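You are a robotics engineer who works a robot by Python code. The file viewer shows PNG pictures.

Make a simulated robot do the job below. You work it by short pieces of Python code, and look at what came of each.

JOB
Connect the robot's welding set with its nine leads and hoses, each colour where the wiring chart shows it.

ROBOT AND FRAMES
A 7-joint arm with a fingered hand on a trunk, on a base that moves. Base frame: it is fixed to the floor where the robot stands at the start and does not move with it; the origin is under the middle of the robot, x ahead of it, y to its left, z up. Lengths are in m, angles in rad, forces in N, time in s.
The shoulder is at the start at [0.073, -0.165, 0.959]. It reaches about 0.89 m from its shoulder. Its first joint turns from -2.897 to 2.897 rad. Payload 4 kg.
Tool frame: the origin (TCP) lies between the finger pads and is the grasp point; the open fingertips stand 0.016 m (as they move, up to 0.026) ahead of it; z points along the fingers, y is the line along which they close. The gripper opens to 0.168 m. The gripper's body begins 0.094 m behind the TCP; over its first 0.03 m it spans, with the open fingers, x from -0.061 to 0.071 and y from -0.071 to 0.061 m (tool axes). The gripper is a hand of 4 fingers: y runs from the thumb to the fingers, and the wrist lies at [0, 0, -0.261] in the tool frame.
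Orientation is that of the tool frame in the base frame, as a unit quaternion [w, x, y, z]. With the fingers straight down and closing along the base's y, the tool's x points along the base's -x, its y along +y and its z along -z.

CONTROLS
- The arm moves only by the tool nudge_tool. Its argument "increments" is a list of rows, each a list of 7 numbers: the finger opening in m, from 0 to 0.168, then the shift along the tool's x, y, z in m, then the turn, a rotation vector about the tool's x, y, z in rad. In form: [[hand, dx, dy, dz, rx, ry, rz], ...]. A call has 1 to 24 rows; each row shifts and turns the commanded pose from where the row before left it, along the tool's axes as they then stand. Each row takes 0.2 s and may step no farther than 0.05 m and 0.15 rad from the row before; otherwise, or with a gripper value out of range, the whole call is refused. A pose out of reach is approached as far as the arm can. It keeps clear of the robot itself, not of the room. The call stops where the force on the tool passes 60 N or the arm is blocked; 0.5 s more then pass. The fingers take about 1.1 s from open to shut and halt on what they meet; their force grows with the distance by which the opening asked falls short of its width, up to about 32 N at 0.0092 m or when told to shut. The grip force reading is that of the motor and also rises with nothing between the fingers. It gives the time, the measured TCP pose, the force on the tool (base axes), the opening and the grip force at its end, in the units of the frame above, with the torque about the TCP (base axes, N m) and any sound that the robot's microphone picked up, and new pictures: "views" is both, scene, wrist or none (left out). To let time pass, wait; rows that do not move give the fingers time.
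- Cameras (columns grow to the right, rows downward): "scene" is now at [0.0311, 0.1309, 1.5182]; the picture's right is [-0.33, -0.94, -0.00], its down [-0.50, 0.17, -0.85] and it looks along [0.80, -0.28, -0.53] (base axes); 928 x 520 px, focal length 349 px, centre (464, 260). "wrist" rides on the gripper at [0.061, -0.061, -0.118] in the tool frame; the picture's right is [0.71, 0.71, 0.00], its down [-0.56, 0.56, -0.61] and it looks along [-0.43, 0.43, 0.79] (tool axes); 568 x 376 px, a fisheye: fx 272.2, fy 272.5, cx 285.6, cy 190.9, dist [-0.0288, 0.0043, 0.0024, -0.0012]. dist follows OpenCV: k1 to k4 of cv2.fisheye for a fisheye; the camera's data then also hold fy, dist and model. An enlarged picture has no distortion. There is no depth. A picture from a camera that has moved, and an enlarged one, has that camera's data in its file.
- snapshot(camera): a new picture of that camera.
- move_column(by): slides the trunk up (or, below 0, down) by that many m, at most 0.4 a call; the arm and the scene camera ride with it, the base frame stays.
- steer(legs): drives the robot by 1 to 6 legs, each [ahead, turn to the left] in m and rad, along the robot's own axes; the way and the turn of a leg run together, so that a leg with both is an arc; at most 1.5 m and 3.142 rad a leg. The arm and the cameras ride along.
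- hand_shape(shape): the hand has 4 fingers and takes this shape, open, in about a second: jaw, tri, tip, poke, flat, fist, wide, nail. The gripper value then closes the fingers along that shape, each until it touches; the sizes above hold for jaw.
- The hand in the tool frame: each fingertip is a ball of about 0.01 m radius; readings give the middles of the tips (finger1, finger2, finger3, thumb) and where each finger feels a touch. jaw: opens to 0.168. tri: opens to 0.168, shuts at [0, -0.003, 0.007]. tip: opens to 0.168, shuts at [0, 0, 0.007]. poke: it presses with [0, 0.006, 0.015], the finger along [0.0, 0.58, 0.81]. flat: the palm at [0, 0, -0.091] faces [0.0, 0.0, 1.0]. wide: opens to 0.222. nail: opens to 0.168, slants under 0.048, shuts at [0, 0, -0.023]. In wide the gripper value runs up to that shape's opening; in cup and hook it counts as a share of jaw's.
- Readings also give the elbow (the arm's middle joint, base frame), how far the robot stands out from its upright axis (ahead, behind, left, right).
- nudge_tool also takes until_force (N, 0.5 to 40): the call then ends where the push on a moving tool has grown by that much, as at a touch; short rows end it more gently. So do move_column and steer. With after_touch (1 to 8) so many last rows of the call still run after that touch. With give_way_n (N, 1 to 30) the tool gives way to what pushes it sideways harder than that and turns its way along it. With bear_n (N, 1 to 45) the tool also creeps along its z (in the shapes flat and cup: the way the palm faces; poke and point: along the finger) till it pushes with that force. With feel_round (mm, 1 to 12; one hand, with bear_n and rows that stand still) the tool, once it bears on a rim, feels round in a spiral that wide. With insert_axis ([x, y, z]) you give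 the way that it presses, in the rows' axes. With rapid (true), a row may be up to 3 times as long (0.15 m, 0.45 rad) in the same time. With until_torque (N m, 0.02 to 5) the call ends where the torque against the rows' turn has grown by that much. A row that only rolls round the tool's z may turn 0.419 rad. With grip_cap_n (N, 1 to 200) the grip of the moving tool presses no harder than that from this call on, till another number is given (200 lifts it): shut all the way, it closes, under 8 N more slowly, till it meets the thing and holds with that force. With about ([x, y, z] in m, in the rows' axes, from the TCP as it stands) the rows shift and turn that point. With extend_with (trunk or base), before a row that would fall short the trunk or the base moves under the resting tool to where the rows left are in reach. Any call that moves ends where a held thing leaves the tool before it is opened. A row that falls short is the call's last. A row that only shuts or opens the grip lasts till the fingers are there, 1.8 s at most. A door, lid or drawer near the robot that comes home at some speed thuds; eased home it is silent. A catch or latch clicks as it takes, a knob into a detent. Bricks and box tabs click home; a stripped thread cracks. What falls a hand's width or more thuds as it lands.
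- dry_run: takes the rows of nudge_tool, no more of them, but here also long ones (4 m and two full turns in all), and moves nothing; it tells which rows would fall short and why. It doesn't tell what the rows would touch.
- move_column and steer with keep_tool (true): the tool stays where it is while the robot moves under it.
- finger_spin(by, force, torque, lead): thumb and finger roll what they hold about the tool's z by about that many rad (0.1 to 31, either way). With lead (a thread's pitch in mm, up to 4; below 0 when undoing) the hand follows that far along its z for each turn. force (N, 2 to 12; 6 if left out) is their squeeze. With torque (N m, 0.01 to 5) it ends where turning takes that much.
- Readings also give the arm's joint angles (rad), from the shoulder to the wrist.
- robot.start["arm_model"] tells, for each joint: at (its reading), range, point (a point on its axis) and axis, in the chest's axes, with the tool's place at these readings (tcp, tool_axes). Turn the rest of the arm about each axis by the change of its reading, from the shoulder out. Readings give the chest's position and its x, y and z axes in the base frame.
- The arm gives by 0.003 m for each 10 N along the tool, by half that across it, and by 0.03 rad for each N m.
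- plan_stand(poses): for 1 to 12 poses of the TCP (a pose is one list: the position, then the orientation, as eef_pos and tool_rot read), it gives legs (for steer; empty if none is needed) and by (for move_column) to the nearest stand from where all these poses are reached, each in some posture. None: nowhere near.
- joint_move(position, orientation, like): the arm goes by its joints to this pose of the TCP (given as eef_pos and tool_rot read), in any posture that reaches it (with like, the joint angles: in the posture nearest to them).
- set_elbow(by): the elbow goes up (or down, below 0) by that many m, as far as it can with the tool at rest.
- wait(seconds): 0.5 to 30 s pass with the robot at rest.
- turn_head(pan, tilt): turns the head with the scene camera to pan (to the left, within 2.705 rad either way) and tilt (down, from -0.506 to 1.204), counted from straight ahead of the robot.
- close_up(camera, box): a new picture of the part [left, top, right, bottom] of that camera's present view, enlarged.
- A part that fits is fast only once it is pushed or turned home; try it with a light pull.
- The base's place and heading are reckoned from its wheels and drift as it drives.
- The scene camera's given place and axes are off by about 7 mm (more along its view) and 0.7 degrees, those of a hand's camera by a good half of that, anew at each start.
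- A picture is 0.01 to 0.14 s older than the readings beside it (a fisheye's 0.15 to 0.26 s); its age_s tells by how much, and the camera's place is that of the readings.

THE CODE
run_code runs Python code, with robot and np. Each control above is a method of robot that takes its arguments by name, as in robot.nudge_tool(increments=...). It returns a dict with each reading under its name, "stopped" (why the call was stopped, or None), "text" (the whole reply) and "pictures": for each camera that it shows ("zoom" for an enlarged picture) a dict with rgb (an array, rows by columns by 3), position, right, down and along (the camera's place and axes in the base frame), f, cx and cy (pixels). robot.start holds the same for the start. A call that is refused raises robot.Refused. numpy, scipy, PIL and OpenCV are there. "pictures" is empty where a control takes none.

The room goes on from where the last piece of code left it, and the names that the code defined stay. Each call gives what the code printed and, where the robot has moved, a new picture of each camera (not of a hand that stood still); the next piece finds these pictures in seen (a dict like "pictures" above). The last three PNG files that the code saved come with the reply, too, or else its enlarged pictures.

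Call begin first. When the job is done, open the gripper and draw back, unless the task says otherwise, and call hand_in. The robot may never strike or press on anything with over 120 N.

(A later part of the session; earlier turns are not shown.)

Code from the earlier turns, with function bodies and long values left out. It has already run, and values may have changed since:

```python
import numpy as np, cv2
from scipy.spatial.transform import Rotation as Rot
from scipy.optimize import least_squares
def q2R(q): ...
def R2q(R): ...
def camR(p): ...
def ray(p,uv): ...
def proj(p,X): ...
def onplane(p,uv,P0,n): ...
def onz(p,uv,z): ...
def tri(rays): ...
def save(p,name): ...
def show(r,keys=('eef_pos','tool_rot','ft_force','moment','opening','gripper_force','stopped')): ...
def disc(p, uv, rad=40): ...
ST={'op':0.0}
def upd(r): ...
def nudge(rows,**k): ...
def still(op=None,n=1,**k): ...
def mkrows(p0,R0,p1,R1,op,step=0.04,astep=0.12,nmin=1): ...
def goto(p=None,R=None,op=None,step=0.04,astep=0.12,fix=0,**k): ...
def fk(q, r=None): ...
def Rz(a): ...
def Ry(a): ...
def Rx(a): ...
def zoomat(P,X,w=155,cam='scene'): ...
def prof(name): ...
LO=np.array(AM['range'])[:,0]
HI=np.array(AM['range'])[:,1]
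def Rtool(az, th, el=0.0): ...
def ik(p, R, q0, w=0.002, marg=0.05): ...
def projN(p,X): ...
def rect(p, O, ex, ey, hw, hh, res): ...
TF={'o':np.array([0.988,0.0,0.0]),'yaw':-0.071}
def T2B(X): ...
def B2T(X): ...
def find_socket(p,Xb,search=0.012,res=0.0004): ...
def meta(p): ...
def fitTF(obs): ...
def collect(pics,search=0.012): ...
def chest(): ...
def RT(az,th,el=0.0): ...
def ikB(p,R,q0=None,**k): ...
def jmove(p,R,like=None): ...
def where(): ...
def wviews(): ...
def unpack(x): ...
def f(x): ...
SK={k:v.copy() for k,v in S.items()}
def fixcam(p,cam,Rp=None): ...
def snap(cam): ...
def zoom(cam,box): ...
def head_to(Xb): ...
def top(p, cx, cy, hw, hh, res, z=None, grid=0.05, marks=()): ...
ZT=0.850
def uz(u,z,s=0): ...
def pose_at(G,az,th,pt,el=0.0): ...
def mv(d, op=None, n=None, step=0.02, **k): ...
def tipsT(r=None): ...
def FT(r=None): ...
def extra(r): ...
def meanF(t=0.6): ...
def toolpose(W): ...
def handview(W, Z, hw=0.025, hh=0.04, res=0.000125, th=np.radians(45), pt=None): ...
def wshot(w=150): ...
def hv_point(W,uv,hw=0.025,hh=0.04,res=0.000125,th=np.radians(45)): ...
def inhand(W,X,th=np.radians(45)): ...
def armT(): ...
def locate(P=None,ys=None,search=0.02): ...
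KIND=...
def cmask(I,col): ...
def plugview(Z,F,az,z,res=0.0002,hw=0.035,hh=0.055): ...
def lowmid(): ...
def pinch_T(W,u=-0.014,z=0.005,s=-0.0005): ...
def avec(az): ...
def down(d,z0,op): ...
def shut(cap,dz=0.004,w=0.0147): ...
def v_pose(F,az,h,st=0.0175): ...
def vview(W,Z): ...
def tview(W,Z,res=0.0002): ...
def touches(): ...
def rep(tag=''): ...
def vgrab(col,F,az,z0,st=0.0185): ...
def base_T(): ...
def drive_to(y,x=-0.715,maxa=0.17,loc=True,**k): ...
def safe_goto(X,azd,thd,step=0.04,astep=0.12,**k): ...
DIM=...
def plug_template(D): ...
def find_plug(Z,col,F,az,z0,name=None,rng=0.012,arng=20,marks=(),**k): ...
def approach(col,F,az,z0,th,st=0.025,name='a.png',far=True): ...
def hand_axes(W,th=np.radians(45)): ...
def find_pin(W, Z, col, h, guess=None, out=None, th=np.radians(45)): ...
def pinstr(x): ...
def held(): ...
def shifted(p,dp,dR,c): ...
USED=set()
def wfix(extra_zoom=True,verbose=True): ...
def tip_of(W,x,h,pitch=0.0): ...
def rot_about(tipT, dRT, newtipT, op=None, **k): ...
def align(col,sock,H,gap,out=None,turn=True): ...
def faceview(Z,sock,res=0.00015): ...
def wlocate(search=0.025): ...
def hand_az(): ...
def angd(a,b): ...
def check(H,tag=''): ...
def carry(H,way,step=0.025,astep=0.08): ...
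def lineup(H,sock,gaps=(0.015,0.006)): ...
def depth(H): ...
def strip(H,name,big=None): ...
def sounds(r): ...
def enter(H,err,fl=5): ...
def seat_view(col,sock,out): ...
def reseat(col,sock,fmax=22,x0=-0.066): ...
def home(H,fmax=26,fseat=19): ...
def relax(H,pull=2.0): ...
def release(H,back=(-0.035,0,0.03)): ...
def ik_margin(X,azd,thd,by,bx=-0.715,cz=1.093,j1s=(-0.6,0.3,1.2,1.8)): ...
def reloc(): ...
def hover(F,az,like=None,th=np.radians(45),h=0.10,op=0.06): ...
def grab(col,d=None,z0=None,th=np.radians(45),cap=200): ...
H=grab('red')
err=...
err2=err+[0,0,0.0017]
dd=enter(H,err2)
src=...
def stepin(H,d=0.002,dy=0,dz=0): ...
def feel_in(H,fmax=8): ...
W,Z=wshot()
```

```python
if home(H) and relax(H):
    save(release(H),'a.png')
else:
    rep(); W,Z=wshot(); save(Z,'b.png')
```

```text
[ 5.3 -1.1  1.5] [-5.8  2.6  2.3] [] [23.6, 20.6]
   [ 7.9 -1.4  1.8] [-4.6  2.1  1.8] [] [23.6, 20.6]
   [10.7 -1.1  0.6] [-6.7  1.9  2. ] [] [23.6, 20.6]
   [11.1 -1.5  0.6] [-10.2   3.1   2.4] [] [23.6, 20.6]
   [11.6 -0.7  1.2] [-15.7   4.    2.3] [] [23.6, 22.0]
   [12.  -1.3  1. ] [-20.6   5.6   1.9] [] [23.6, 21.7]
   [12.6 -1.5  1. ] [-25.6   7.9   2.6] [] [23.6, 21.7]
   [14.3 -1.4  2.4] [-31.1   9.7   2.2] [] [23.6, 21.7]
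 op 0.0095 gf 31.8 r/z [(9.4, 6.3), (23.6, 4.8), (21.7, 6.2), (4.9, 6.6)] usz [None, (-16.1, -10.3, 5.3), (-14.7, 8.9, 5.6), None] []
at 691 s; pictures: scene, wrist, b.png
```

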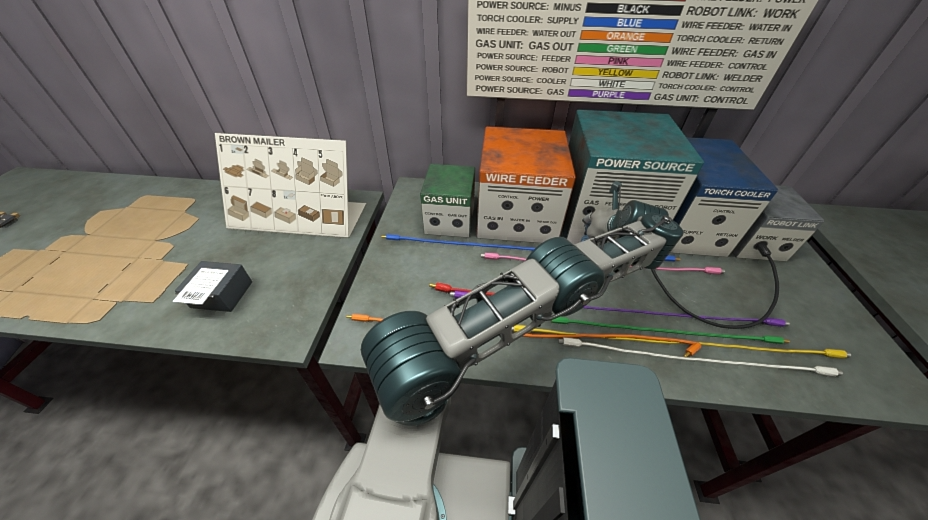

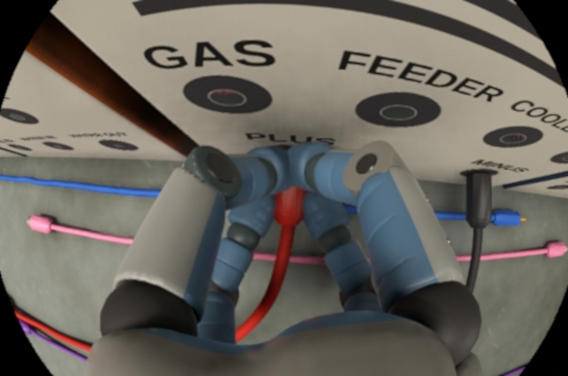

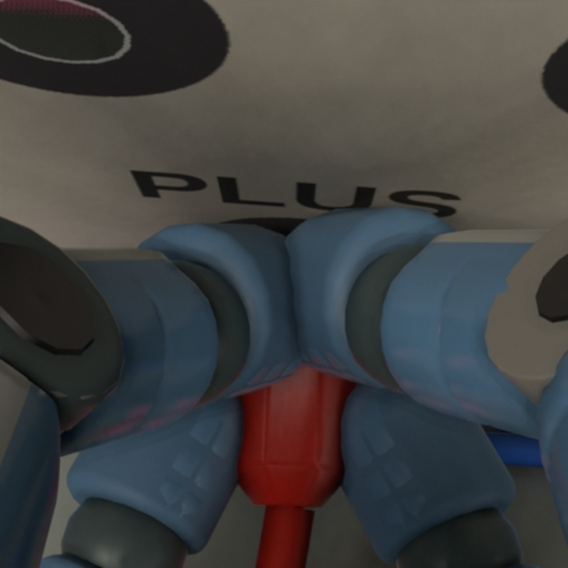

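```python
src = r'''
def home(H,fmax=27,fseat=19):
    pin=DIM[KIND[H['col']]]['pin']*1000; F_=meanF(0.5)
    for i in range(20):
        lat=np.clip(F_[1:]*0.0003,-0.002,0.002)*(np.abs(F_[1:])>1.0)
        big=np.abs(F_[1:]).max()>4
        dd,F_=stepin(H,0.0 if big else 0.003,*lat)
        if H.get('snap') and F_[0]<-fseat: break
        if F_[0]<-fmax or dd[0]>pin+6 or not held() or max(abs(F_[1]),abs(F_[2]))>12: break
    return H.get('snap')
'''
open('h28.py','w').write(src); exec(src)
dd,F_=stepin(H,-0.008,0.002,0.0005)
if home(H) and relax(H):
    save(release(H),'a.png')
else:
    rep(); W,Z=wshot(); save(Z,'b.png')
```

```text
[13.6 -1.5  1.4] [-14.1   1.8   0.1] [] [23.6, 21.7] 32.2
   [13.7 -1.5  1.3] [-17.5   2.1   0.7] [] [23.6, 21.7] 31.8
   [14.  -1.5  1.4] [-23.1   2.6   0.4] [] [23.6, 21.7] 31.8
   [14.4 -0.8  1.8] [-28.3   3.9   0.7] [] [23.6, 21.7] 31.7
 op 0.0095 gf 31.7 r/z [(9.4, 6.3), (23.6, 4.8), (21.7, 6.2), (4.9, 6.6)] usz [None, (-16.7, -11.6, 4.8), (-14.6, 8.8, 5.4), None] []
at 696 s; pictures: scene, wrist, b.png
```

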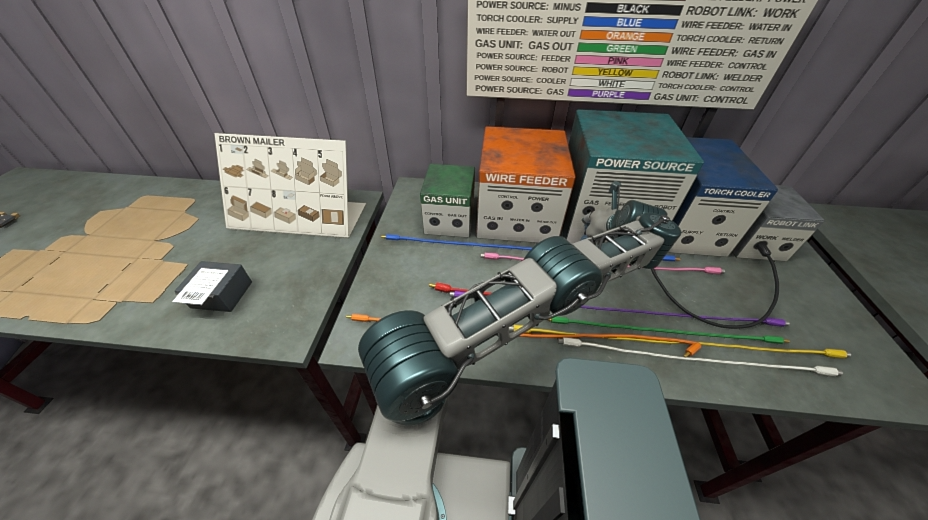

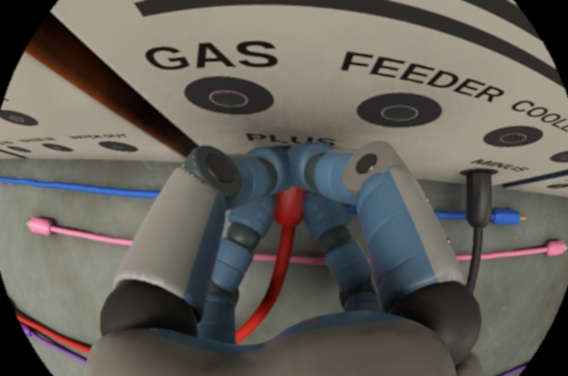

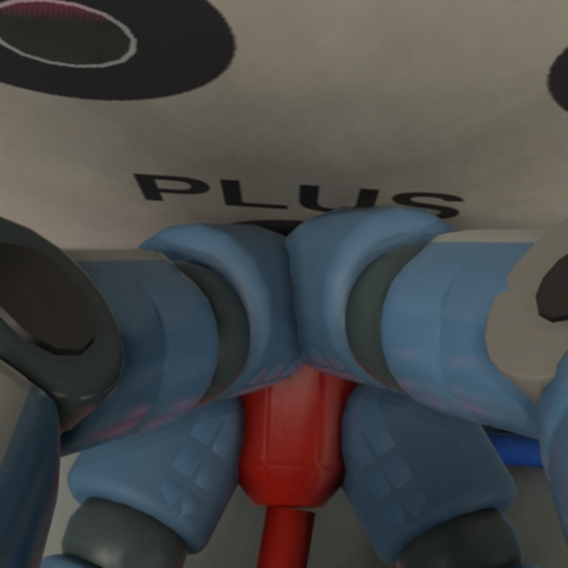

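```python
r=upd(robot.wait(seconds=0.6)); Rt=Rz(-TF['yaw']); Fm=Rt@np.array(r['mean force']); Mm=Rt@np.array(r['moment']); arm=SK['PS_PLUS']-B2T(ST['p']); print(Fm,Mm,'moment at socket',Mm-np.cross(arm,Fm))
for i in range(4):
    F_=meanF(0.5)
    if F_[0]>-3: break
    mv([max(-0.006,(F_[0]+1.5)/2200),0.0003*F_[1]*(abs(F_[1])>1.5),0],n=2)
print(F_,depth(H))
L=[release(H)]; USED.discard('PS_PLUS'); save(L[0],'a.png')
```

```text
[-28.9717   3.807    0.44  ] [0.1024 0.1625 0.02  ] moment at socket [ 0.0185 -0.4526 -0.1778]
[-1.8057 -3.787   0.46  ] [17.0631  0.4858  1.4575]
release [-3.5 -2.2  1.7] [-4.1  1.   0.6] [-0.4  0.2  0. ] []
at 704 s; pictures: scene, wrist, a.png
```

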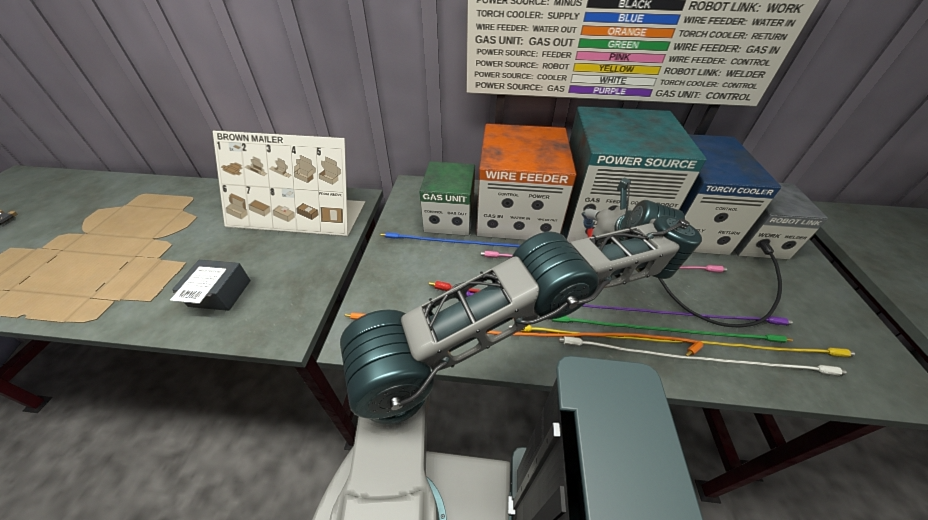

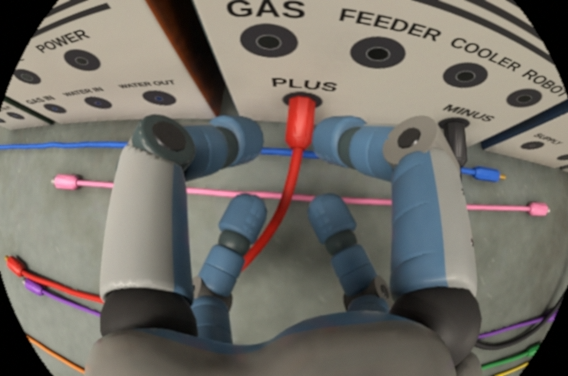

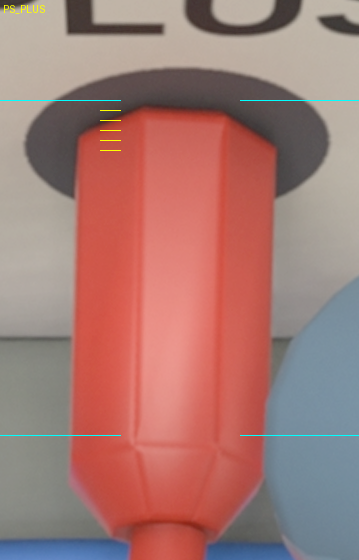

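```python
USED.add('PS_PLUS')
src = r'''
HEARD=[]
def upd(r):
    if 'eef_pos' in r:
        ST['r']=r; ST['p']=np.array(r['eef_pos']); ST['R']=q2R(r['tool_rot'])
        for l in r['text'].split('\n'):
            if l.startswith('heard'): HEARD.append((r['t'],l)); print('   [',r['t'],l,']')
    return r
def stepin(H,d=0.002,dy=0,dz=0,rv=None):
    Rl=ST['R'].T@Rz(TF['yaw']); rv=np.zeros(3) if rv is None else np.array(rv); arm=SK[H['sock']]-B2T(ST['p'])
    dp=np.array([d,dy,dz])-np.cross(rv,arm)
    r=nudge([[0.0,*(Rl@dp/2),*(Rl@rv/2)]]*2+[[0.0]+[0]*6]*3); F_=Rz(-TF['yaw'])@np.array(r['mean force']); dd=depth(H)
    H['M']=Rz(-TF['yaw'])@np.array(r['moment'])-np.cross(arm,F_)
    print('  ',dd.round(1),F_.round(1),'M',H['M'][1:].round(2),[round(float(np.hypot(*x[:2]))*1000,1) for x in r['fingertips'][1:3]],r['gripper_force'],''.join('x' if t else '-' for t in (r.get('touch') or [])))
    if any('snap' in s or 'click' in s for s in sounds(r)): H['snap']=True
    return dd,F_
def survey(name='a.png',cy=-0.28):
    P=head_to(T2B([-0.2,np.clip(base_T()[0][1]-0.25,-0.5,-0.1),0.85])); save(top(P,-0.2,cy,0.68,0.27,0.001),name); return P
'''
open('h29.py','w').write(src); exec(src)
r=safe_goto([-0.2,-0.15,1.08],10,45); r=safe_goto([-0.25,0.42,1.12],45,45); where()
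P=locate(); P=survey()
```

```text
tcp T [-0.2495  0.419   1.1197] zaxis [ 0.5    0.501 -0.706] q [0.024, 1.621, 0.079, 1.784, -0.7, 0.579, 2.094] F [-1.4  0.  -0.2] op 0.0438 0.0 chestT [-0.711  0.041  1.09 ]
locate 26 rms 7e-05 shift [-0.0002 -0.0048  0.    ] -0.0009 chestT [-0.712  0.046  1.09 ] head 1.564
at 712 s; pictures: scene, wrist, a.png
```

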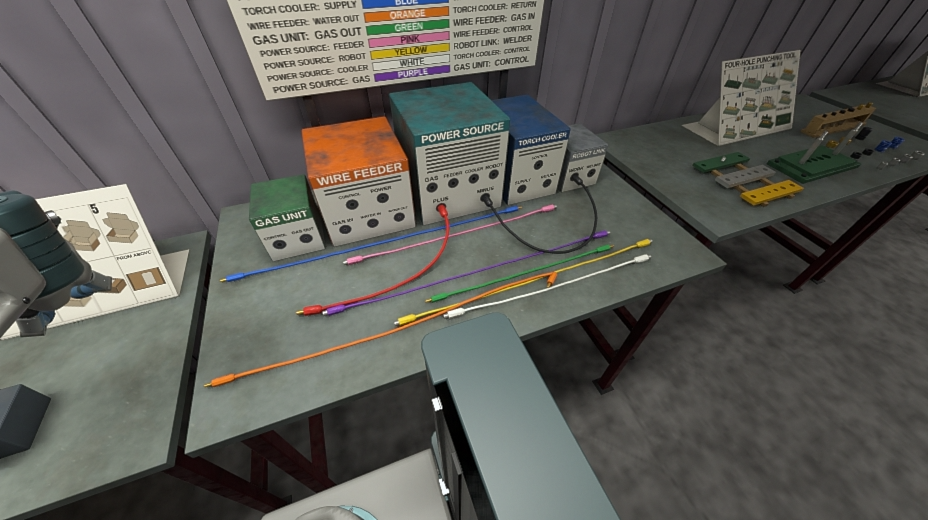

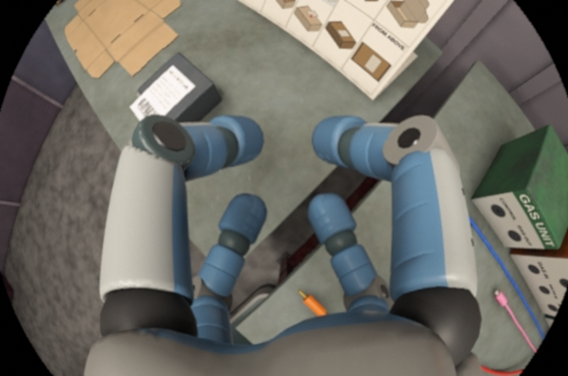

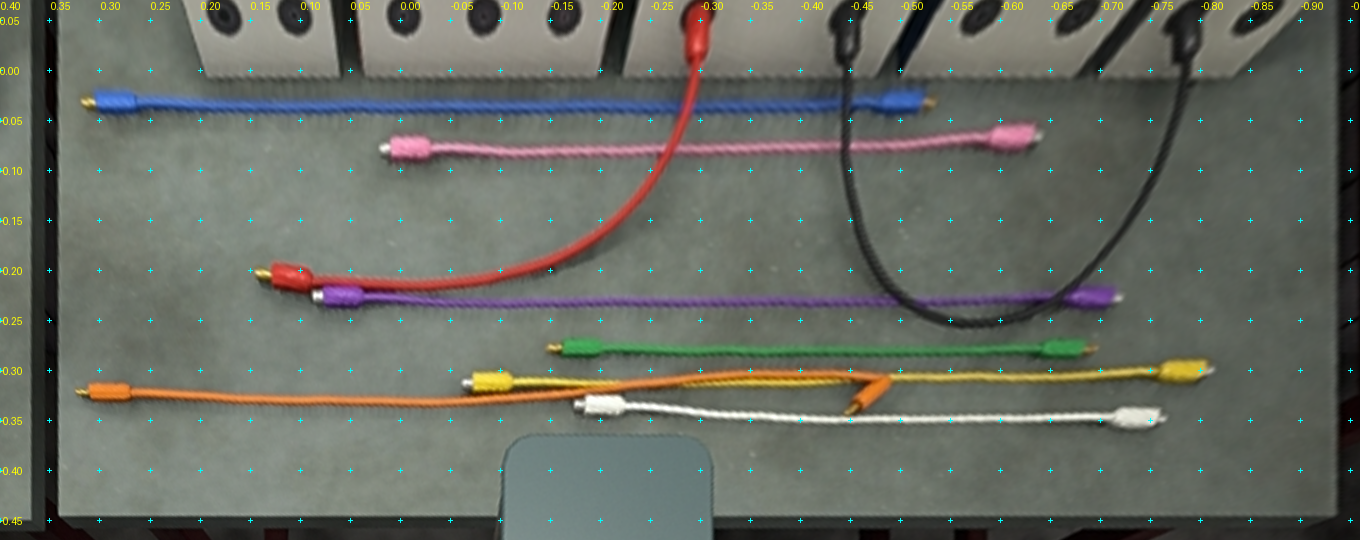

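```python
r=upd(robot.hand_shape(shape='poke')); print(r['fingertips'],r['opening'])
r=safe_goto([-0.25,0.40,1.15],-20,45); where()
P=head_to(ST['p']); save(zoomat(P,ST['p']-0.05*ST['R'][:,2],200),'a.png')
```

```text
[[0.02, 0.0006, -0.022], [0.0003, 0.0205, -0.0228], [-0.0185, 0.0001, -0.0215], [0.0, 0.0021, 0.0061]] 0.0
tcp T [-0.2491  0.4     1.1501] zaxis [ 0.664 -0.239 -0.708] q [-0.187, 1.042, 0.295, 1.395, 0.963, 0.724, 2.492] F [0.2 0.7 0.3] op 0.0 0.1 chestT [-0.712  0.046  1.09 ]
at 718 s; pictures: scene, wrist, a.png
```

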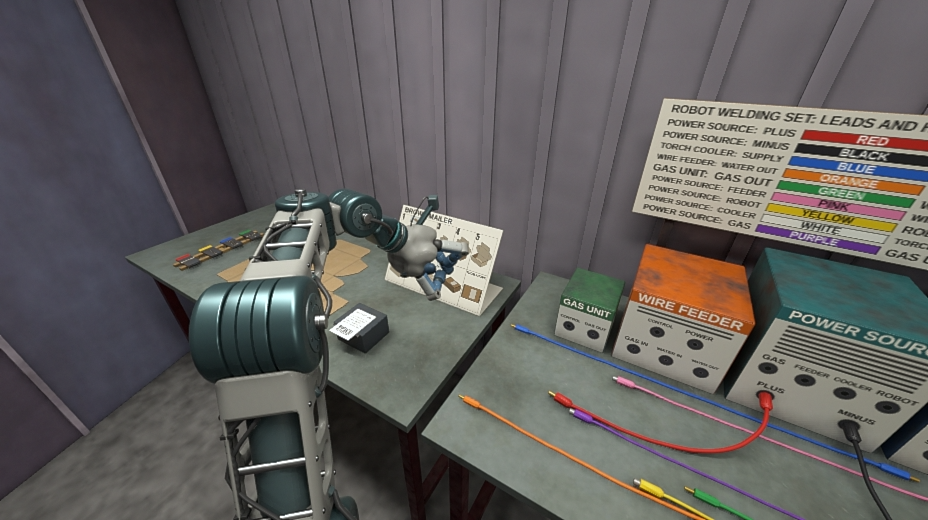

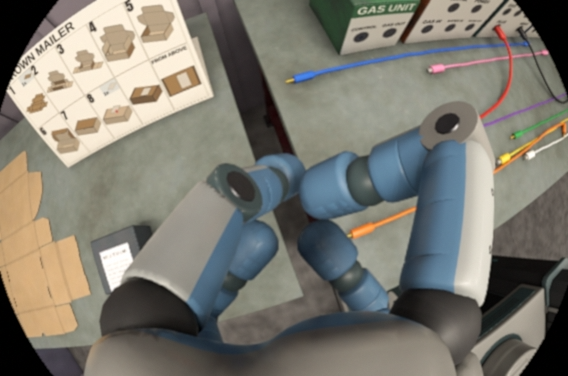

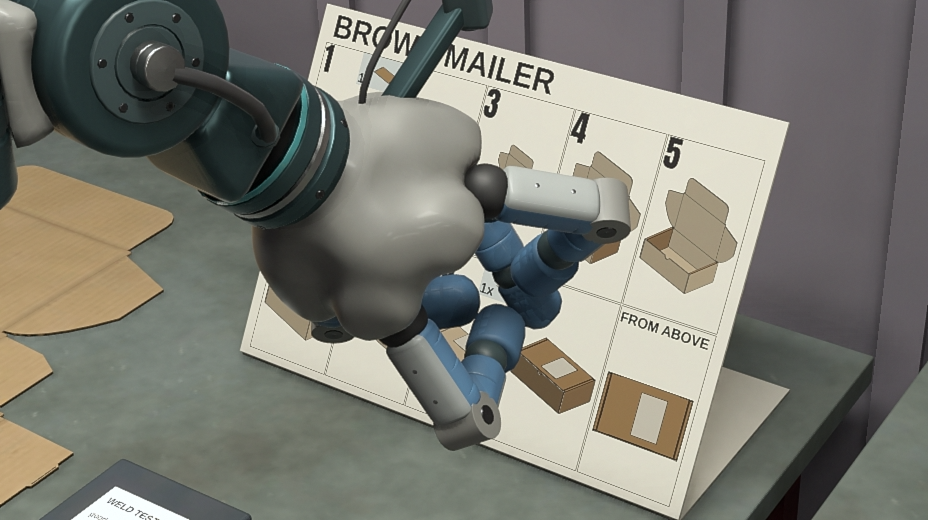

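```python
for uv in ((484,315),(521,278),(500,232),(386,279)): print(B2T(onz(P,uv,0.85)))
r=upd(robot.hand_shape(shape='jaw')); ST['op']=0.168; still(0.045,2)
r=safe_goto([-0.2,0.2,1.08],50,30)
drive_to(0.2,x=-0.70,loc=False); P=locate(search=0.028)
r=safe_goto([-0.08,0.27,0.98],88,15); where(); print(armT())
W=snap('wrist'); Z=zoomat(W,T2B([-0.032,0.29,0.857]),130,'wrist')
F,az,info=find_plug(Z,'blue',[-0.032,0.303],np.radians(90),ZT,'a.png'); print(F,np.degrees(az),info)
```

```text
[-0.0249  0.4131  0.85  ]
[0.2251 0.3931 0.85  ]
[0.5184 0.6169 0.85  ]
[-0.0318  0.8065  0.85  ]
locate 27 rms 7e-05 shift [0.0001 0.0002 0.    ] -0.0012 chestT [-0.699  0.201  1.088] head 1.57
tcp T [-0.0791  0.2712  0.9829] zaxis [ 0.008  0.255 -0.967] q [1.398, 0.508, 0.817, 0.929, -1.21, 1.306, 1.67] F [0.3 1.  0.3] op 0.0451 0.0 chestT [-0.699  0.201  1.088]
[[-0.536  0.289  1.008]
 [-0.332  0.218  1.241]
 [-0.13   0.147  1.239]
 [-0.082  0.205  1.235]]
[-0.0288  0.3039  0.8573] 91.32977501231201 {'score': np.float64(0.49)}
at 730 s; pictures: scene, wrist, a.png
```

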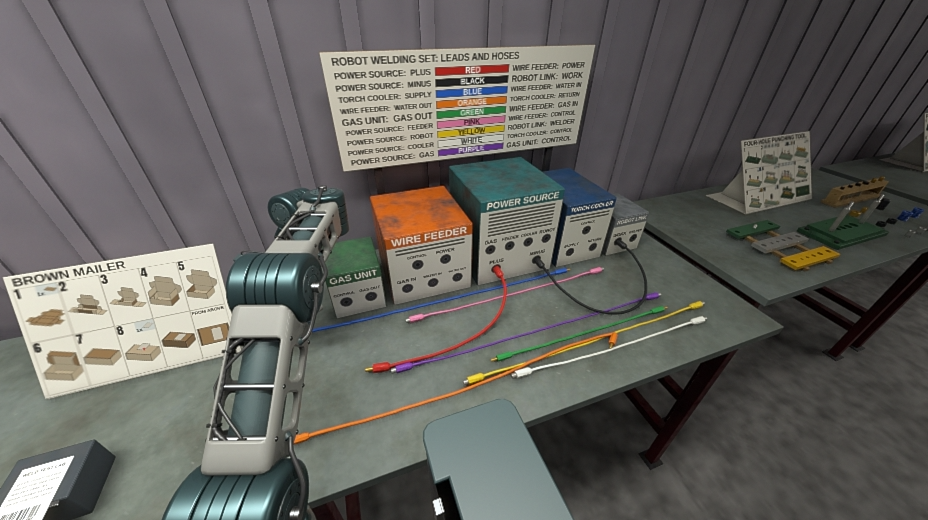

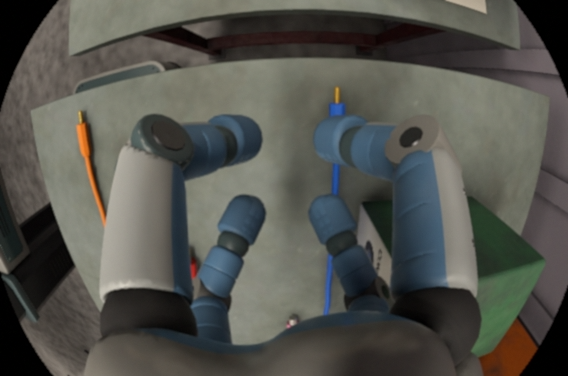

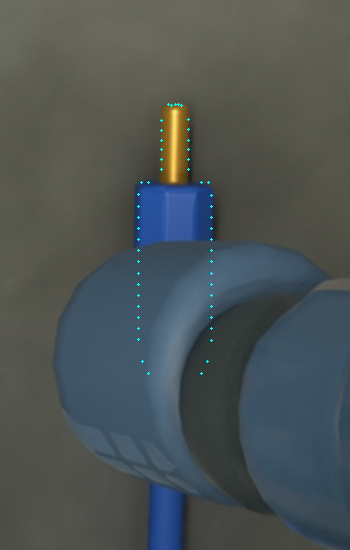

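```python
src = r'''
def vapproach(col,F,az,z0=None,st=0.0185,name='a.png'):
    z0=ZT if z0 is None else z0; D=DIM[KIND[col]]; op=D['w']*1.42+0.022
    p,R=v_pose(F,az,z0+0.075,st); goto(p,R,op=op+0.01)
    p,R=v_pose(F,az,z0+0.04,st); r=goto(p,R,op=op); still(n=2)
    W=snap('wrist'); Z=zoomat(W,T2B(F),150,'wrist'); F,az,info=find_plug(Z,col,F,az,z0,name,rng=0.008,arng=10); d=(F-st*avec(az))-pinch_T(W,0,0.006); print('v',F,round(np.degrees(az),1),info,'d',d)
    return F,az,d
def vclose(col,d,z0=None):
    z0=ZT if z0 is None else z0; D=DIM[KIND[col]]
    down(d,z0,D['w']*1.42+0.014); print('tips',(tipsT()[:,2]-z0).round(4))
    r=still(0.0,2,grip_cap_n=200); still(0.0,2); rep('vshut')
def vheld():
    t=ST['r'].get('touch'); return bool(t) and sum(x is not None for x in t)>=3
'''
open('h30.py','w').write(src); exec(src)
F,az,d=vapproach('blue',F,np.radians(90)); where(); print(armT())
if abs(d[:2]).max()<0.008:
    vclose('blue',d); W,Z=wshot(); Hs=[vview(W,Z)]
    mv([-0.02,0,0.04],step=0.012); rep('lift'); W,Z=wshot(); Hs.append(vview(W,Z)); save(np.hstack(Hs),'b.png')
```

```text
v [-0.0287  0.3032  0.8573] 90.0 {'score': np.float64(0.88)} d [-0.0023 -0.0002 -0.0329]
tcp T [-0.0285  0.2856  0.8955] zaxis [ 0.008 -0.007 -1.   ] q [1.175, 0.588, 1.321, 0.236, -1.021, 1.578, 1.614] F [-0.1  0.3  1.2] op 0.0429 0.0 chestT [-0.699  0.201  1.088]
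[[-0.546  0.325  1.008]
 [-0.288  0.274  1.118]
 [-0.081  0.233  1.157]
 [-0.03   0.289  1.157]]
tips [0.0115 0.0118 0.0119 0.0108]
vshut op 0.0249 gf 32.0 r/z [(15.1, 3.8), (15.4, 2.8), (17.6, 5.1), (16.8, 3.6)] usz [(11.6, -6.4, 7.5), (-11.5, -5.3, 7.6), (-12.9, 5.9, 6.5), (13.1, 6.7, 6.4)] []
lift op 0.0244 gf 32.0 r/z [(15.1, 3.8), (14.5, 4.0), (18.0, 5.4), (16.8, 3.6)] usz [(11.4, -5.7, 7.4), (-11.6, -5.7, 7.2), (-12.0, 6.8, 6.8), (11.6, 6.5, 6.7)] []
at 740 s; pictures: scene, wrist, a.png, b.png
```

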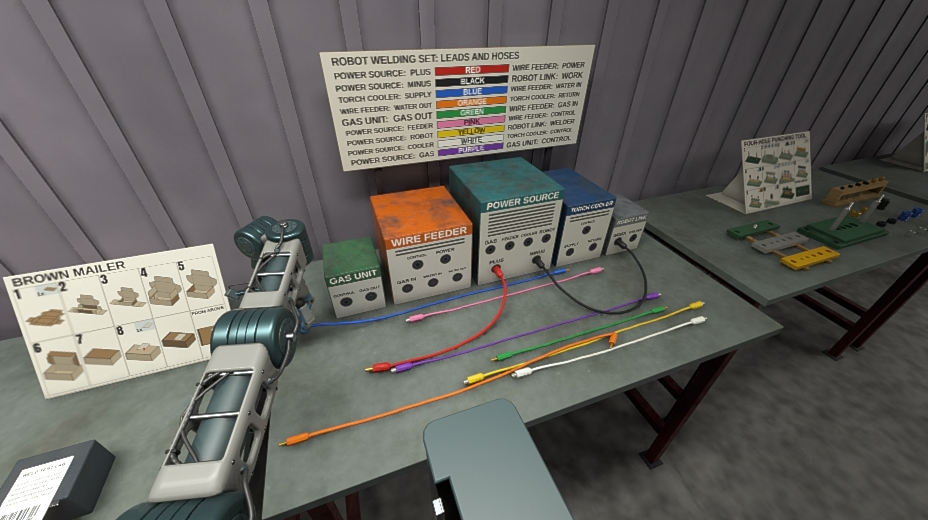

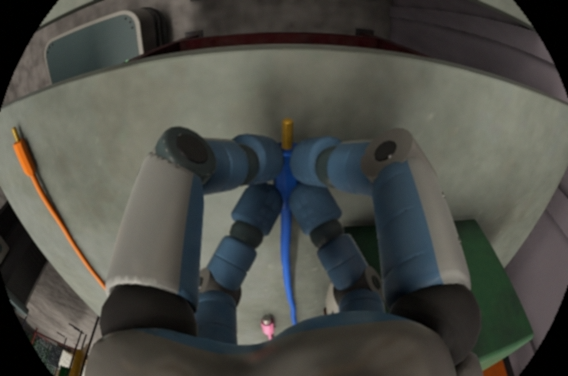

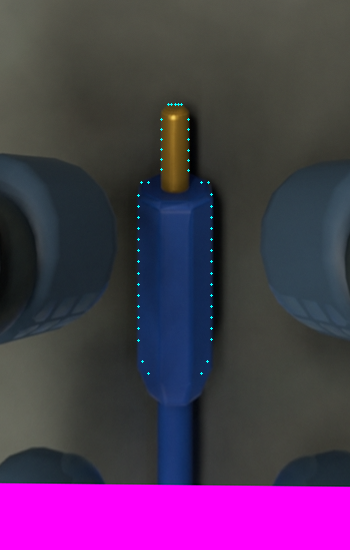

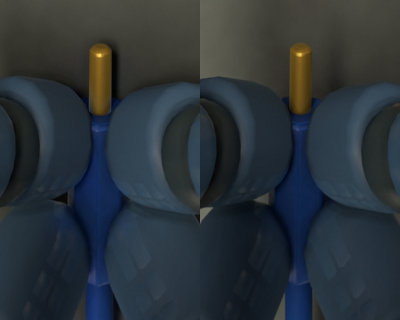

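```python
def vcarry(way,step=0.03,astep=0.08):
    for X,a_,t_ in way:
        r=safe_goto(X,a_,t_,step=step,astep=astep)
        if r is None: return False
        rep(str(X))
        if not vheld(): print('LOST'); return False
    return True
ok=vcarry([([-0.10,0.28,1.08],75,25),([-0.10,0.29,1.32],40,60),([-0.12,0.27,1.52],15,95)])
P=head_to(T2B([-0.1,0.0,1.0])); where()
```

```text
[-0.1, 0.28, 1.08] op 0.0239 gf 32.0 r/z [(15.1, 3.8), (14.5, 4.0), (15.7, 3.7), (16.3, 4.9)] usz [(11.4, -5.6, 8.3), (-12.0, -5.5, 8.9), (-12.4, 6.4, 8.4), (11.7, 6.1, 7.7)] []
DRY would fall short: row 1, 2, 3, 4, 5 (row 1: joint 5, 6 at its end (1 is at the shoulder); short by 0.009 m and 0.07 rad; another posture of the arm reaches the last pose; with extend_with the robot looks for a place from which the rows are in reach)
tcp T [-0.101   0.2807  1.0797] zaxis [ 0.106  0.412 -0.905] q [1.255, 0.468, 0.78, 0.653, 1.377, 2.014, -0.457] F [-0.5  0.5 -0.2] op 0.0242 32.2 chestT [-0.699  0.201  1.088]
at 744 s; pictures: scene, wrist
```

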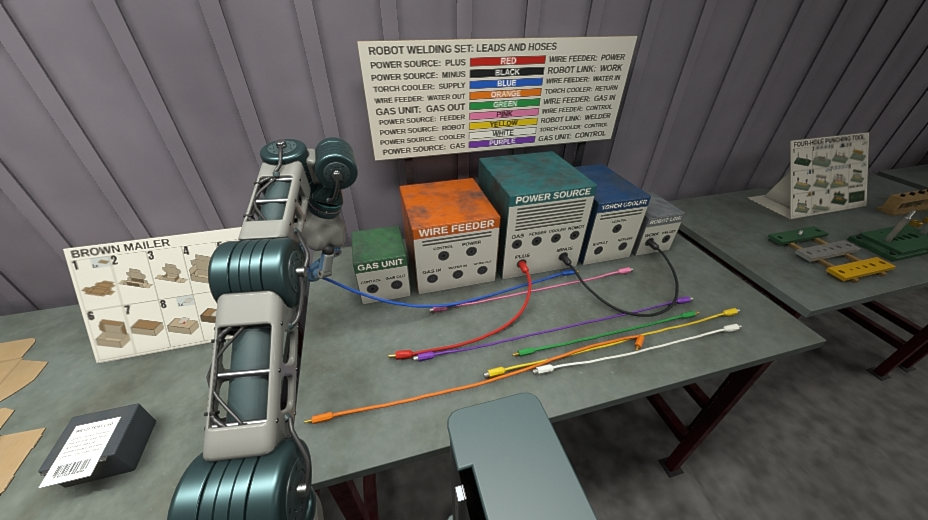

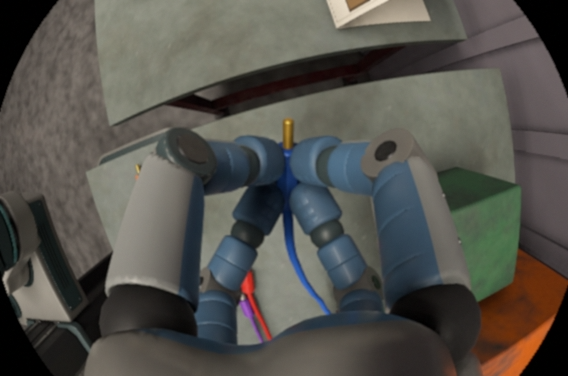

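```python
p=T2B([-0.14,0.26,1.2]);R=RT(np.radians(50),np.radians(45))
q,e=ikB(p,R,[1.0,0.9,0.1,1.6,-0.7,0.7,2.0]); print(q,e)
q0=np.array(ST['r']['joint angles']); c,Rc=chest()
for t in np.linspace(0,1,6):
    pts,tc,Rr=fk(q0+t*(q-q0)); print(B2T(c+Rc@tc).round(3),(Rz(-TF['yaw'])@Rc@Rr[:,2]).round(2),(Rz(-TF['yaw'])@Rc@Rr@uz(1,0)).round(2))
```

```text
[ 1.9529  0.1399  0.1155  1.4346 -1.4161  0.7887  2.3847] 3.574214095167663e-05
[-0.101  0.281  1.079] [ 0.11  0.41 -0.91] [0.23 0.88 0.42]
[-0.113  0.174  1.083] [ 0.01  0.15 -0.99] [0.35 0.92 0.14]
[-0.086  0.104  1.101] [ 0.13 -0.05 -0.99] [0.44 0.9  0.01]
[-0.053  0.102  1.128] [ 0.35 -0.05 -0.94] [0.49 0.86 0.14]
[-0.06   0.165  1.16 ] [ 0.5   0.19 -0.84] [0.46 0.77 0.44]
[-0.14  0.26  1.2 ] [ 0.45  0.54 -0.71] [0.45 0.54 0.71]
at 744 s; pictures: none, as the robot has not moved
```

```python
def jpath(q):
    q0=np.array(ST['r']['joint angles']); c,Rc=chest()
    for t in np.linspace(0,1,6):
        pts,tc,Rr=fk(q0+t*(q-q0)); print('  ',B2T(c+Rc@tc).round(3),(Rz(-TF['yaw'])@Rc@Rr[:,2]).round(2),(Rz(-TF['yaw'])@Rc@Rr@uz(1,0)).round(2))
def ikj1(p,R,j1,q0):
    c,Rc=chest(); pl=Rc.T@(p-c); Rl=Rc.T@R
    def f(x):
        _,t,Rr=fk(np.r_[j1,x]); return np.r_[(t-pl)*10,Rot.from_matrix(Rl.T@Rr).as_rotvec()]
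    s=least_squares(f,np.array(q0[1:],float),bounds=(LO[1:]+0.02,HI[1:]-0.02),max_nfev=80); return np.r_[j1,s.x],np.linalg.norm(s.fun)
p=T2B([-0.15,0.30,1.22]);R=RT(np.radians(22),np.radians(40))
for j1 in (0.7,1.0,1.25):
    q,e=ikj1(p,R,j1,[0,0.6,0.1,1.5,-0.3,0.9,2.2]); print(q.round(2),e); jpath(q)
```

```text
[ 0.7   1.58  0.28  1.04 -1.41  0.95  2.75] 4.5390807444648206e-10
   [-0.101  0.281  1.079] [ 0.11  0.41 -0.91] [0.23 0.88 0.42]
   [-0.12   0.201  1.089] [ 0.04  0.16 -0.99] [0.45 0.88 0.16]
   [-0.108  0.148  1.117] [ 0.15 -0.06 -0.99] [0.62 0.78 0.05]
   [-0.089  0.147  1.156] [ 0.36 -0.13 -0.92] [0.73 0.66 0.19]
   [-0.093  0.204  1.194] [ 0.55 -0.02 -0.84] [0.72 0.51 0.46]
   [-0.15  0.3   1.22] [ 0.6   0.24 -0.77] [0.71 0.29 0.64]
[ 1.    1.25  0.02  1.41 -1.23  0.93  2.58] 1.9610701447072428e-12
   [-0.101  0.281  1.079] [ 0.11  0.41 -0.91] [0.23 0.88 0.42]
   [-0.128  0.198  1.094] [ 0.03  0.17 -0.99] [0.45 0.88 0.16]
   [-0.125  0.143  1.121] [ 0.12 -0.04 -0.99] [0.62 0.79 0.04]
   [-0.11   0.14   1.156] [ 0.32 -0.12 -0.94] [0.73 0.67 0.16]
   [-0.109  0.197  1.191] [ 0.51 -0.01 -0.86] [0.73 0.52 0.43]
   [-0.15  0.3   1.22] [ 0.6   0.24 -0.77] [0.71 0.29 0.64]
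[ 1.25  0.9  -0.13  1.57 -1.11  0.94  2.54] 3.709674300199459e-15
   [-0.101  0.281  1.079] [ 0.11  0.41 -0.91] [0.23 0.88 0.42]
   [-0.13   0.199  1.098] [ 0.03  0.17 -0.98] [0.44 0.88 0.17]
   [-0.129  0.145  1.128] [ 0.12 -0.03 -0.99] [0.61 0.79 0.05]
   [-0.115  0.142  1.162] [ 0.31 -0.11 -0.94] [0.73 0.67 0.16]
   [-0.113  0.198  1.194] [ 0.51 -0.01 -0.86] [0.74 0.52 0.43]
   [-0.15  0.3   1.22] [ 0.6   0.24 -0.77] [0.71 0.29 0.64]
at 744 s; pictures: none, as the robot has not moved
```

```python
r=jmove(p,R,q); rep('jm'); where()
ok=vheld() and vcarry([([-0.13,0.28,1.40],10,70),([-0.13,0.26,1.55],0,95)])
P=head_to(T2B([-0.1,0.0,1.0])); where()
```

```text
Traceback (most recent call last):
  File "code84", line 1, in <module>
    r=jmove(p,R,q); rep('jm'); where()
Refused: it found no way there; nothing moved
at 744 s; pictures: scene, wrist
```

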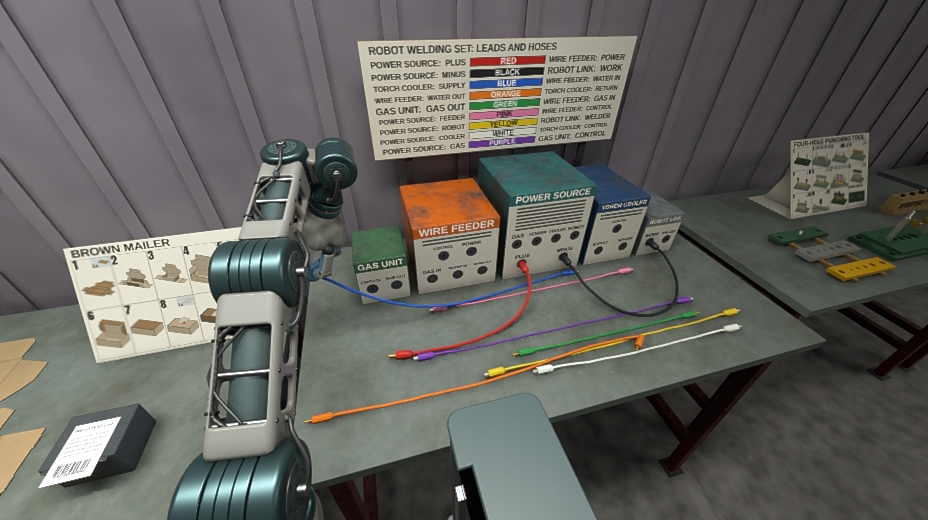

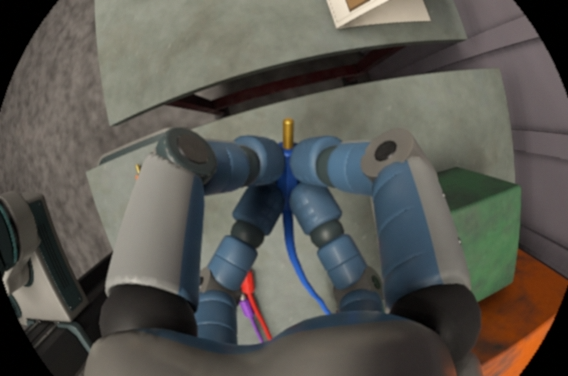

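```python
def follow_q(q,n=16,t1=1.0,dry=True):
    q0=np.array(ST['r']['joint angles']); c,Rc=chest(); rows=[]; _,tp,Rp_=fk(q0)
    for t in np.linspace(0,t1,n+1)[1:]:
        _,tc,Rr=fk(q0+t*(q-q0)); rows.append([ST['op'],*(Rp_.T@(tc-tp)),*Rot.from_matrix(Rp_.T@Rr).as_rotvec()]); tp,Rp_=tc,Rr
    rows=[[float(x) for x in w] for w in rows]
    t=robot.dry_run(increments=rows)['text'].split('\n')[0]; print(t[:300])
    if t.startswith('would fall short'): return None
    return nudge(rows)
r=follow_q(q,22)
if r: rep(); where()
```

```text
every row is in reach
 op 0.0241 gf 32.2 r/z [(15.1, 3.8), (14.5, 4.0), (15.7, 3.7), (16.3, 4.9)] usz [(12.2, -6.4, 8.7), (-12.1, -5.6, 10.8), (-13.2, 5.7, 11.4), (13.0, 5.7, 10.3)] []
tcp T [-0.1502  0.3013  1.2205] zaxis [ 0.598  0.237 -0.766] q [1.822, -0.178, -0.283, 1.73, -0.529, 0.981, 2.445] F [ 0.1  0.6 -0.4] op 0.0241 32.2 chestT [-0.699  0.199  1.087]
at 749 s; pictures: scene, wrist
```

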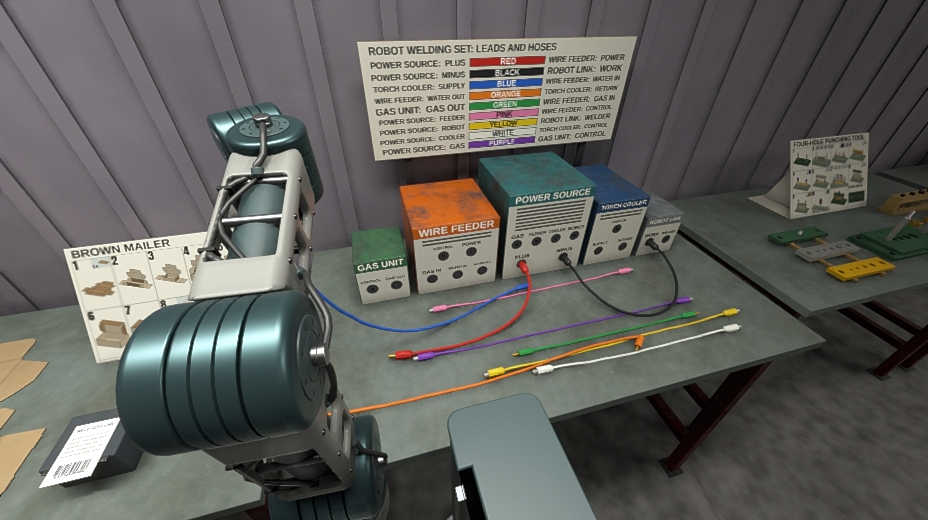

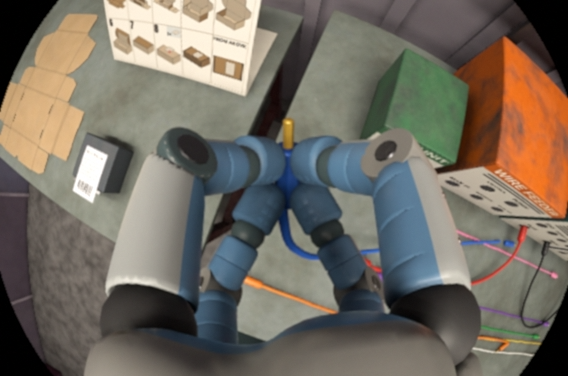

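```python
ok=vcarry([([-0.13,0.28,1.40],10,70),([-0.13,0.22,1.55],0,95),([-0.16,0.10,1.74],-12,120)])
P=head_to(T2B([-0.1,0.0,1.0])); where()
```

```text
goto residual 0.0045 0.005 []
[-0.13, 0.28, 1.4] op 0.0239 gf 31.5 r/z [(15.7, 4.0), (14.5, 4.0), (15.7, 3.7), (16.3, 4.9)] usz [(11.6, -6.4, 9.8), (-11.3, -6.8, 9.6), (-14.0, 5.9, 11.5), (12.4, 6.4, 10.1)] []
[-0.13, 0.22, 1.55] op 0.0233 gf 31.8 r/z [(15.7, 4.0), (14.5, 4.0), (15.7, 3.7), (16.3, 4.9)] usz [(12.2, -6.6, 10.4), (-11.9, -7.1, 10.3), (-13.6, 6.6, 10.7), (11.8, 6.4, 10.2)] []
[-0.16, 0.1, 1.74] op 0.0232 gf 32.2 r/z [(15.7, 4.0), (15.7, 3.9), (15.7, 3.7), (15.4, 4.8)] usz [(12.3, -6.9, 10.0), (-12.5, -6.4, 10.1), (-14.1, 6.4, 12.3), (12.7, 6.1, 10.9)] []
tcp T [-0.159   0.1015  1.7374] zaxis [ 0.85  -0.174  0.497] q [1.943, 0.023, 0.093, 0.428, -0.19, 0.513, 2.541] F [-0.9  0.3 -0.9] op 0.0232 32.3 chestT [-0.7    0.202  1.086]
at 758 s; pictures: scene, wrist
```

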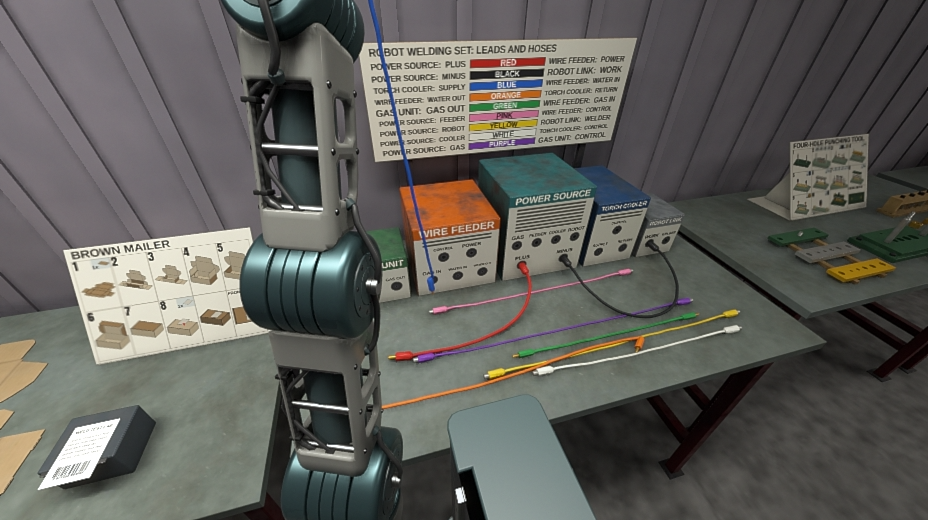

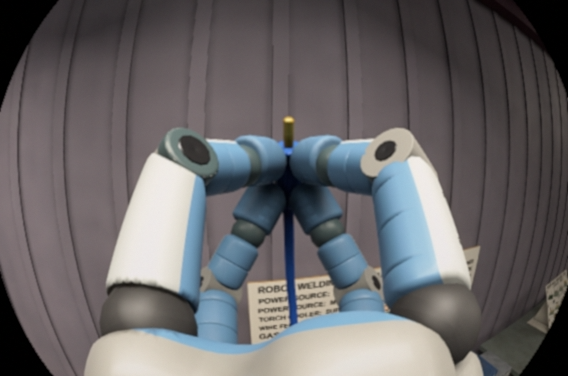

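```python
print([B2T(onz(P,(433,294),z)).round(3) for z in (0.89,0.91,0.93)])
ok=vcarry([([-0.215,0.08,1.755],-14,120)])
drive_to(-0.43,x=-0.70,loc=False); rep(); robot.wait(seconds=1.5)
P=head_to(T2B([-0.15,-0.55,1.0])); where()
```

```text
[array([-0.044,  0.002,  0.89 ]), array([-0.066,  0.005,  0.91 ]), array([-0.087,  0.008,  0.93 ])]
[-0.215, 0.08, 1.755] op 0.0233 gf 31.8 r/z [(15.7, 4.0), (15.7, 3.9), (15.7, 3.7), (15.4, 4.8)] usz [(12.7, -7.6, 10.6), (-12.8, -6.3, 9.3), (-12.8, 6.9, 12.3), (12.4, 4.9, 11.1)] []
 op 0.0233 gf 32.1 r/z [(15.7, 4.0), (15.7, 3.9), (15.7, 3.7), (15.4, 4.8)] usz [(12.9, -6.8, 10.5), (-11.7, -6.1, 10.2), (-13.6, 7.4, 11.8), (12.6, 5.8, 11.4)] []
tcp T [-0.2177 -0.5574  1.7551] zaxis [ 0.839 -0.21   0.502] q [2.145, -0.246, 0.113, 0.237, -0.093, 0.689, 2.459] F [ 0.  -0.1 -0.8] op 0.0233 31.6 chestT [-0.699 -0.437  1.088]
at 770 s; pictures: scene, wrist
```

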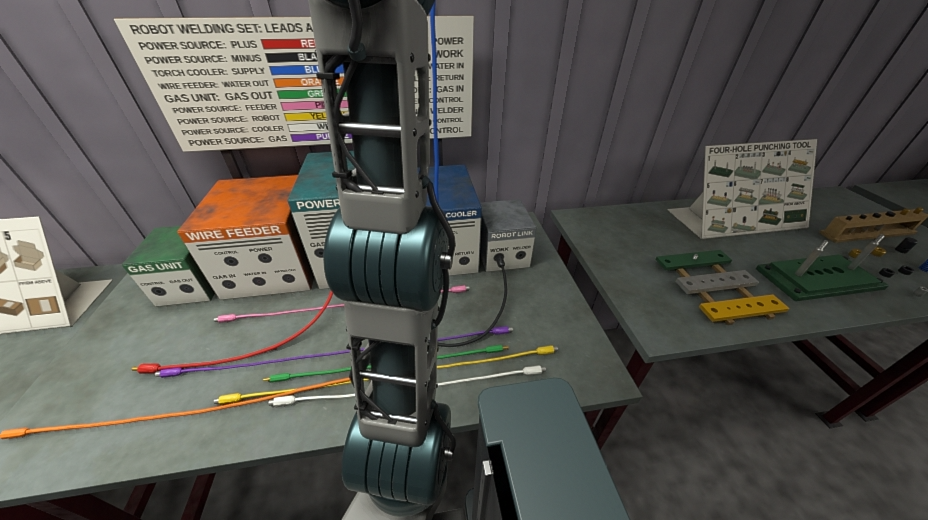

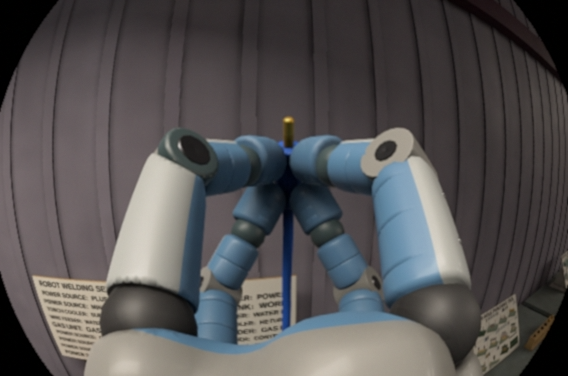

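```python
n_=Rz(TF['yaw'])[:,0]
for x in (-0.17,-0.15): print([B2T(onplane(P,uv,T2B([x,0,0]),n_)).round(3) for uv in ((434,20),(437,165))])
ok=vcarry([([-0.205,-0.61,1.72],-22,117)]); robot.wait(seconds=1.0); P=snap('scene'); save(P,'a.png')
ok=ok and vcarry([([-0.20,-0.54,1.665],-12,108),([-0.20,-0.36,1.57],5,95),([-0.21,-0.17,1.40],25,70)],step=0.02)
P=head_to(T2B([-0.15,-0.55,0.9])); where()
```

```text
[array([-0.17 , -0.568,  1.492]), array([-0.17 , -0.563,  1.277])]
[array([-0.15 , -0.569,  1.49 ]), array([-0.15 , -0.564,  1.268])]
[-0.205, -0.61, 1.72] op 0.0231 gf 32.2 r/z [(15.7, 4.0), (15.7, 3.9), (15.7, 3.7), (15.4, 4.8)] usz [(12.0, -7.5, 10.5), (-12.0, -5.7, 10.1), (-13.4, 5.9, 12.5), (13.0, 5.7, 11.1)] []
[-0.2, -0.54, 1.665] op 0.0235 gf 32.8 r/z [(15.7, 4.0), (15.7, 3.9), (15.7, 3.7), (15.4, 4.8)] usz [(13.2, -6.9, 11.0), (-12.6, -7.2, 10.0), (-13.2, 6.8, 12.0), (12.8, 5.9, 11.6)] []
[-0.2, -0.36, 1.57] op 0.0234 gf 31.5 r/z [(15.7, 4.0), (15.7, 3.9), (14.8, 3.4), (15.4, 4.8)] usz [(13.0, -7.4, 10.5), (-12.9, -6.6, 10.8), (-13.6, 6.1, 11.3), (12.9, 5.2, 12.1)] []
[-0.21, -0.17, 1.4] op 0.0234 gf 32.1 r/z [(15.7, 4.0), (15.7, 3.9), (14.8, 3.4), (15.4, 4.8)] usz [(12.9, -6.9, 10.8), (-12.6, -7.1, 10.8), (-13.6, 6.4, 11.5), (13.9, 6.4, 11.5)] []
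tcp T [-0.2104 -0.1711  1.3998] zaxis [ 0.85   0.401 -0.343] q [1.276, -0.197, -0.585, 1.676, 0.073, 0.827, 2.321] F [-0.1 -0.2 -0.9] op 0.0234 32.4 chestT [-0.699 -0.437  1.087]
at 786 s; pictures: scene, wrist, a.png
```

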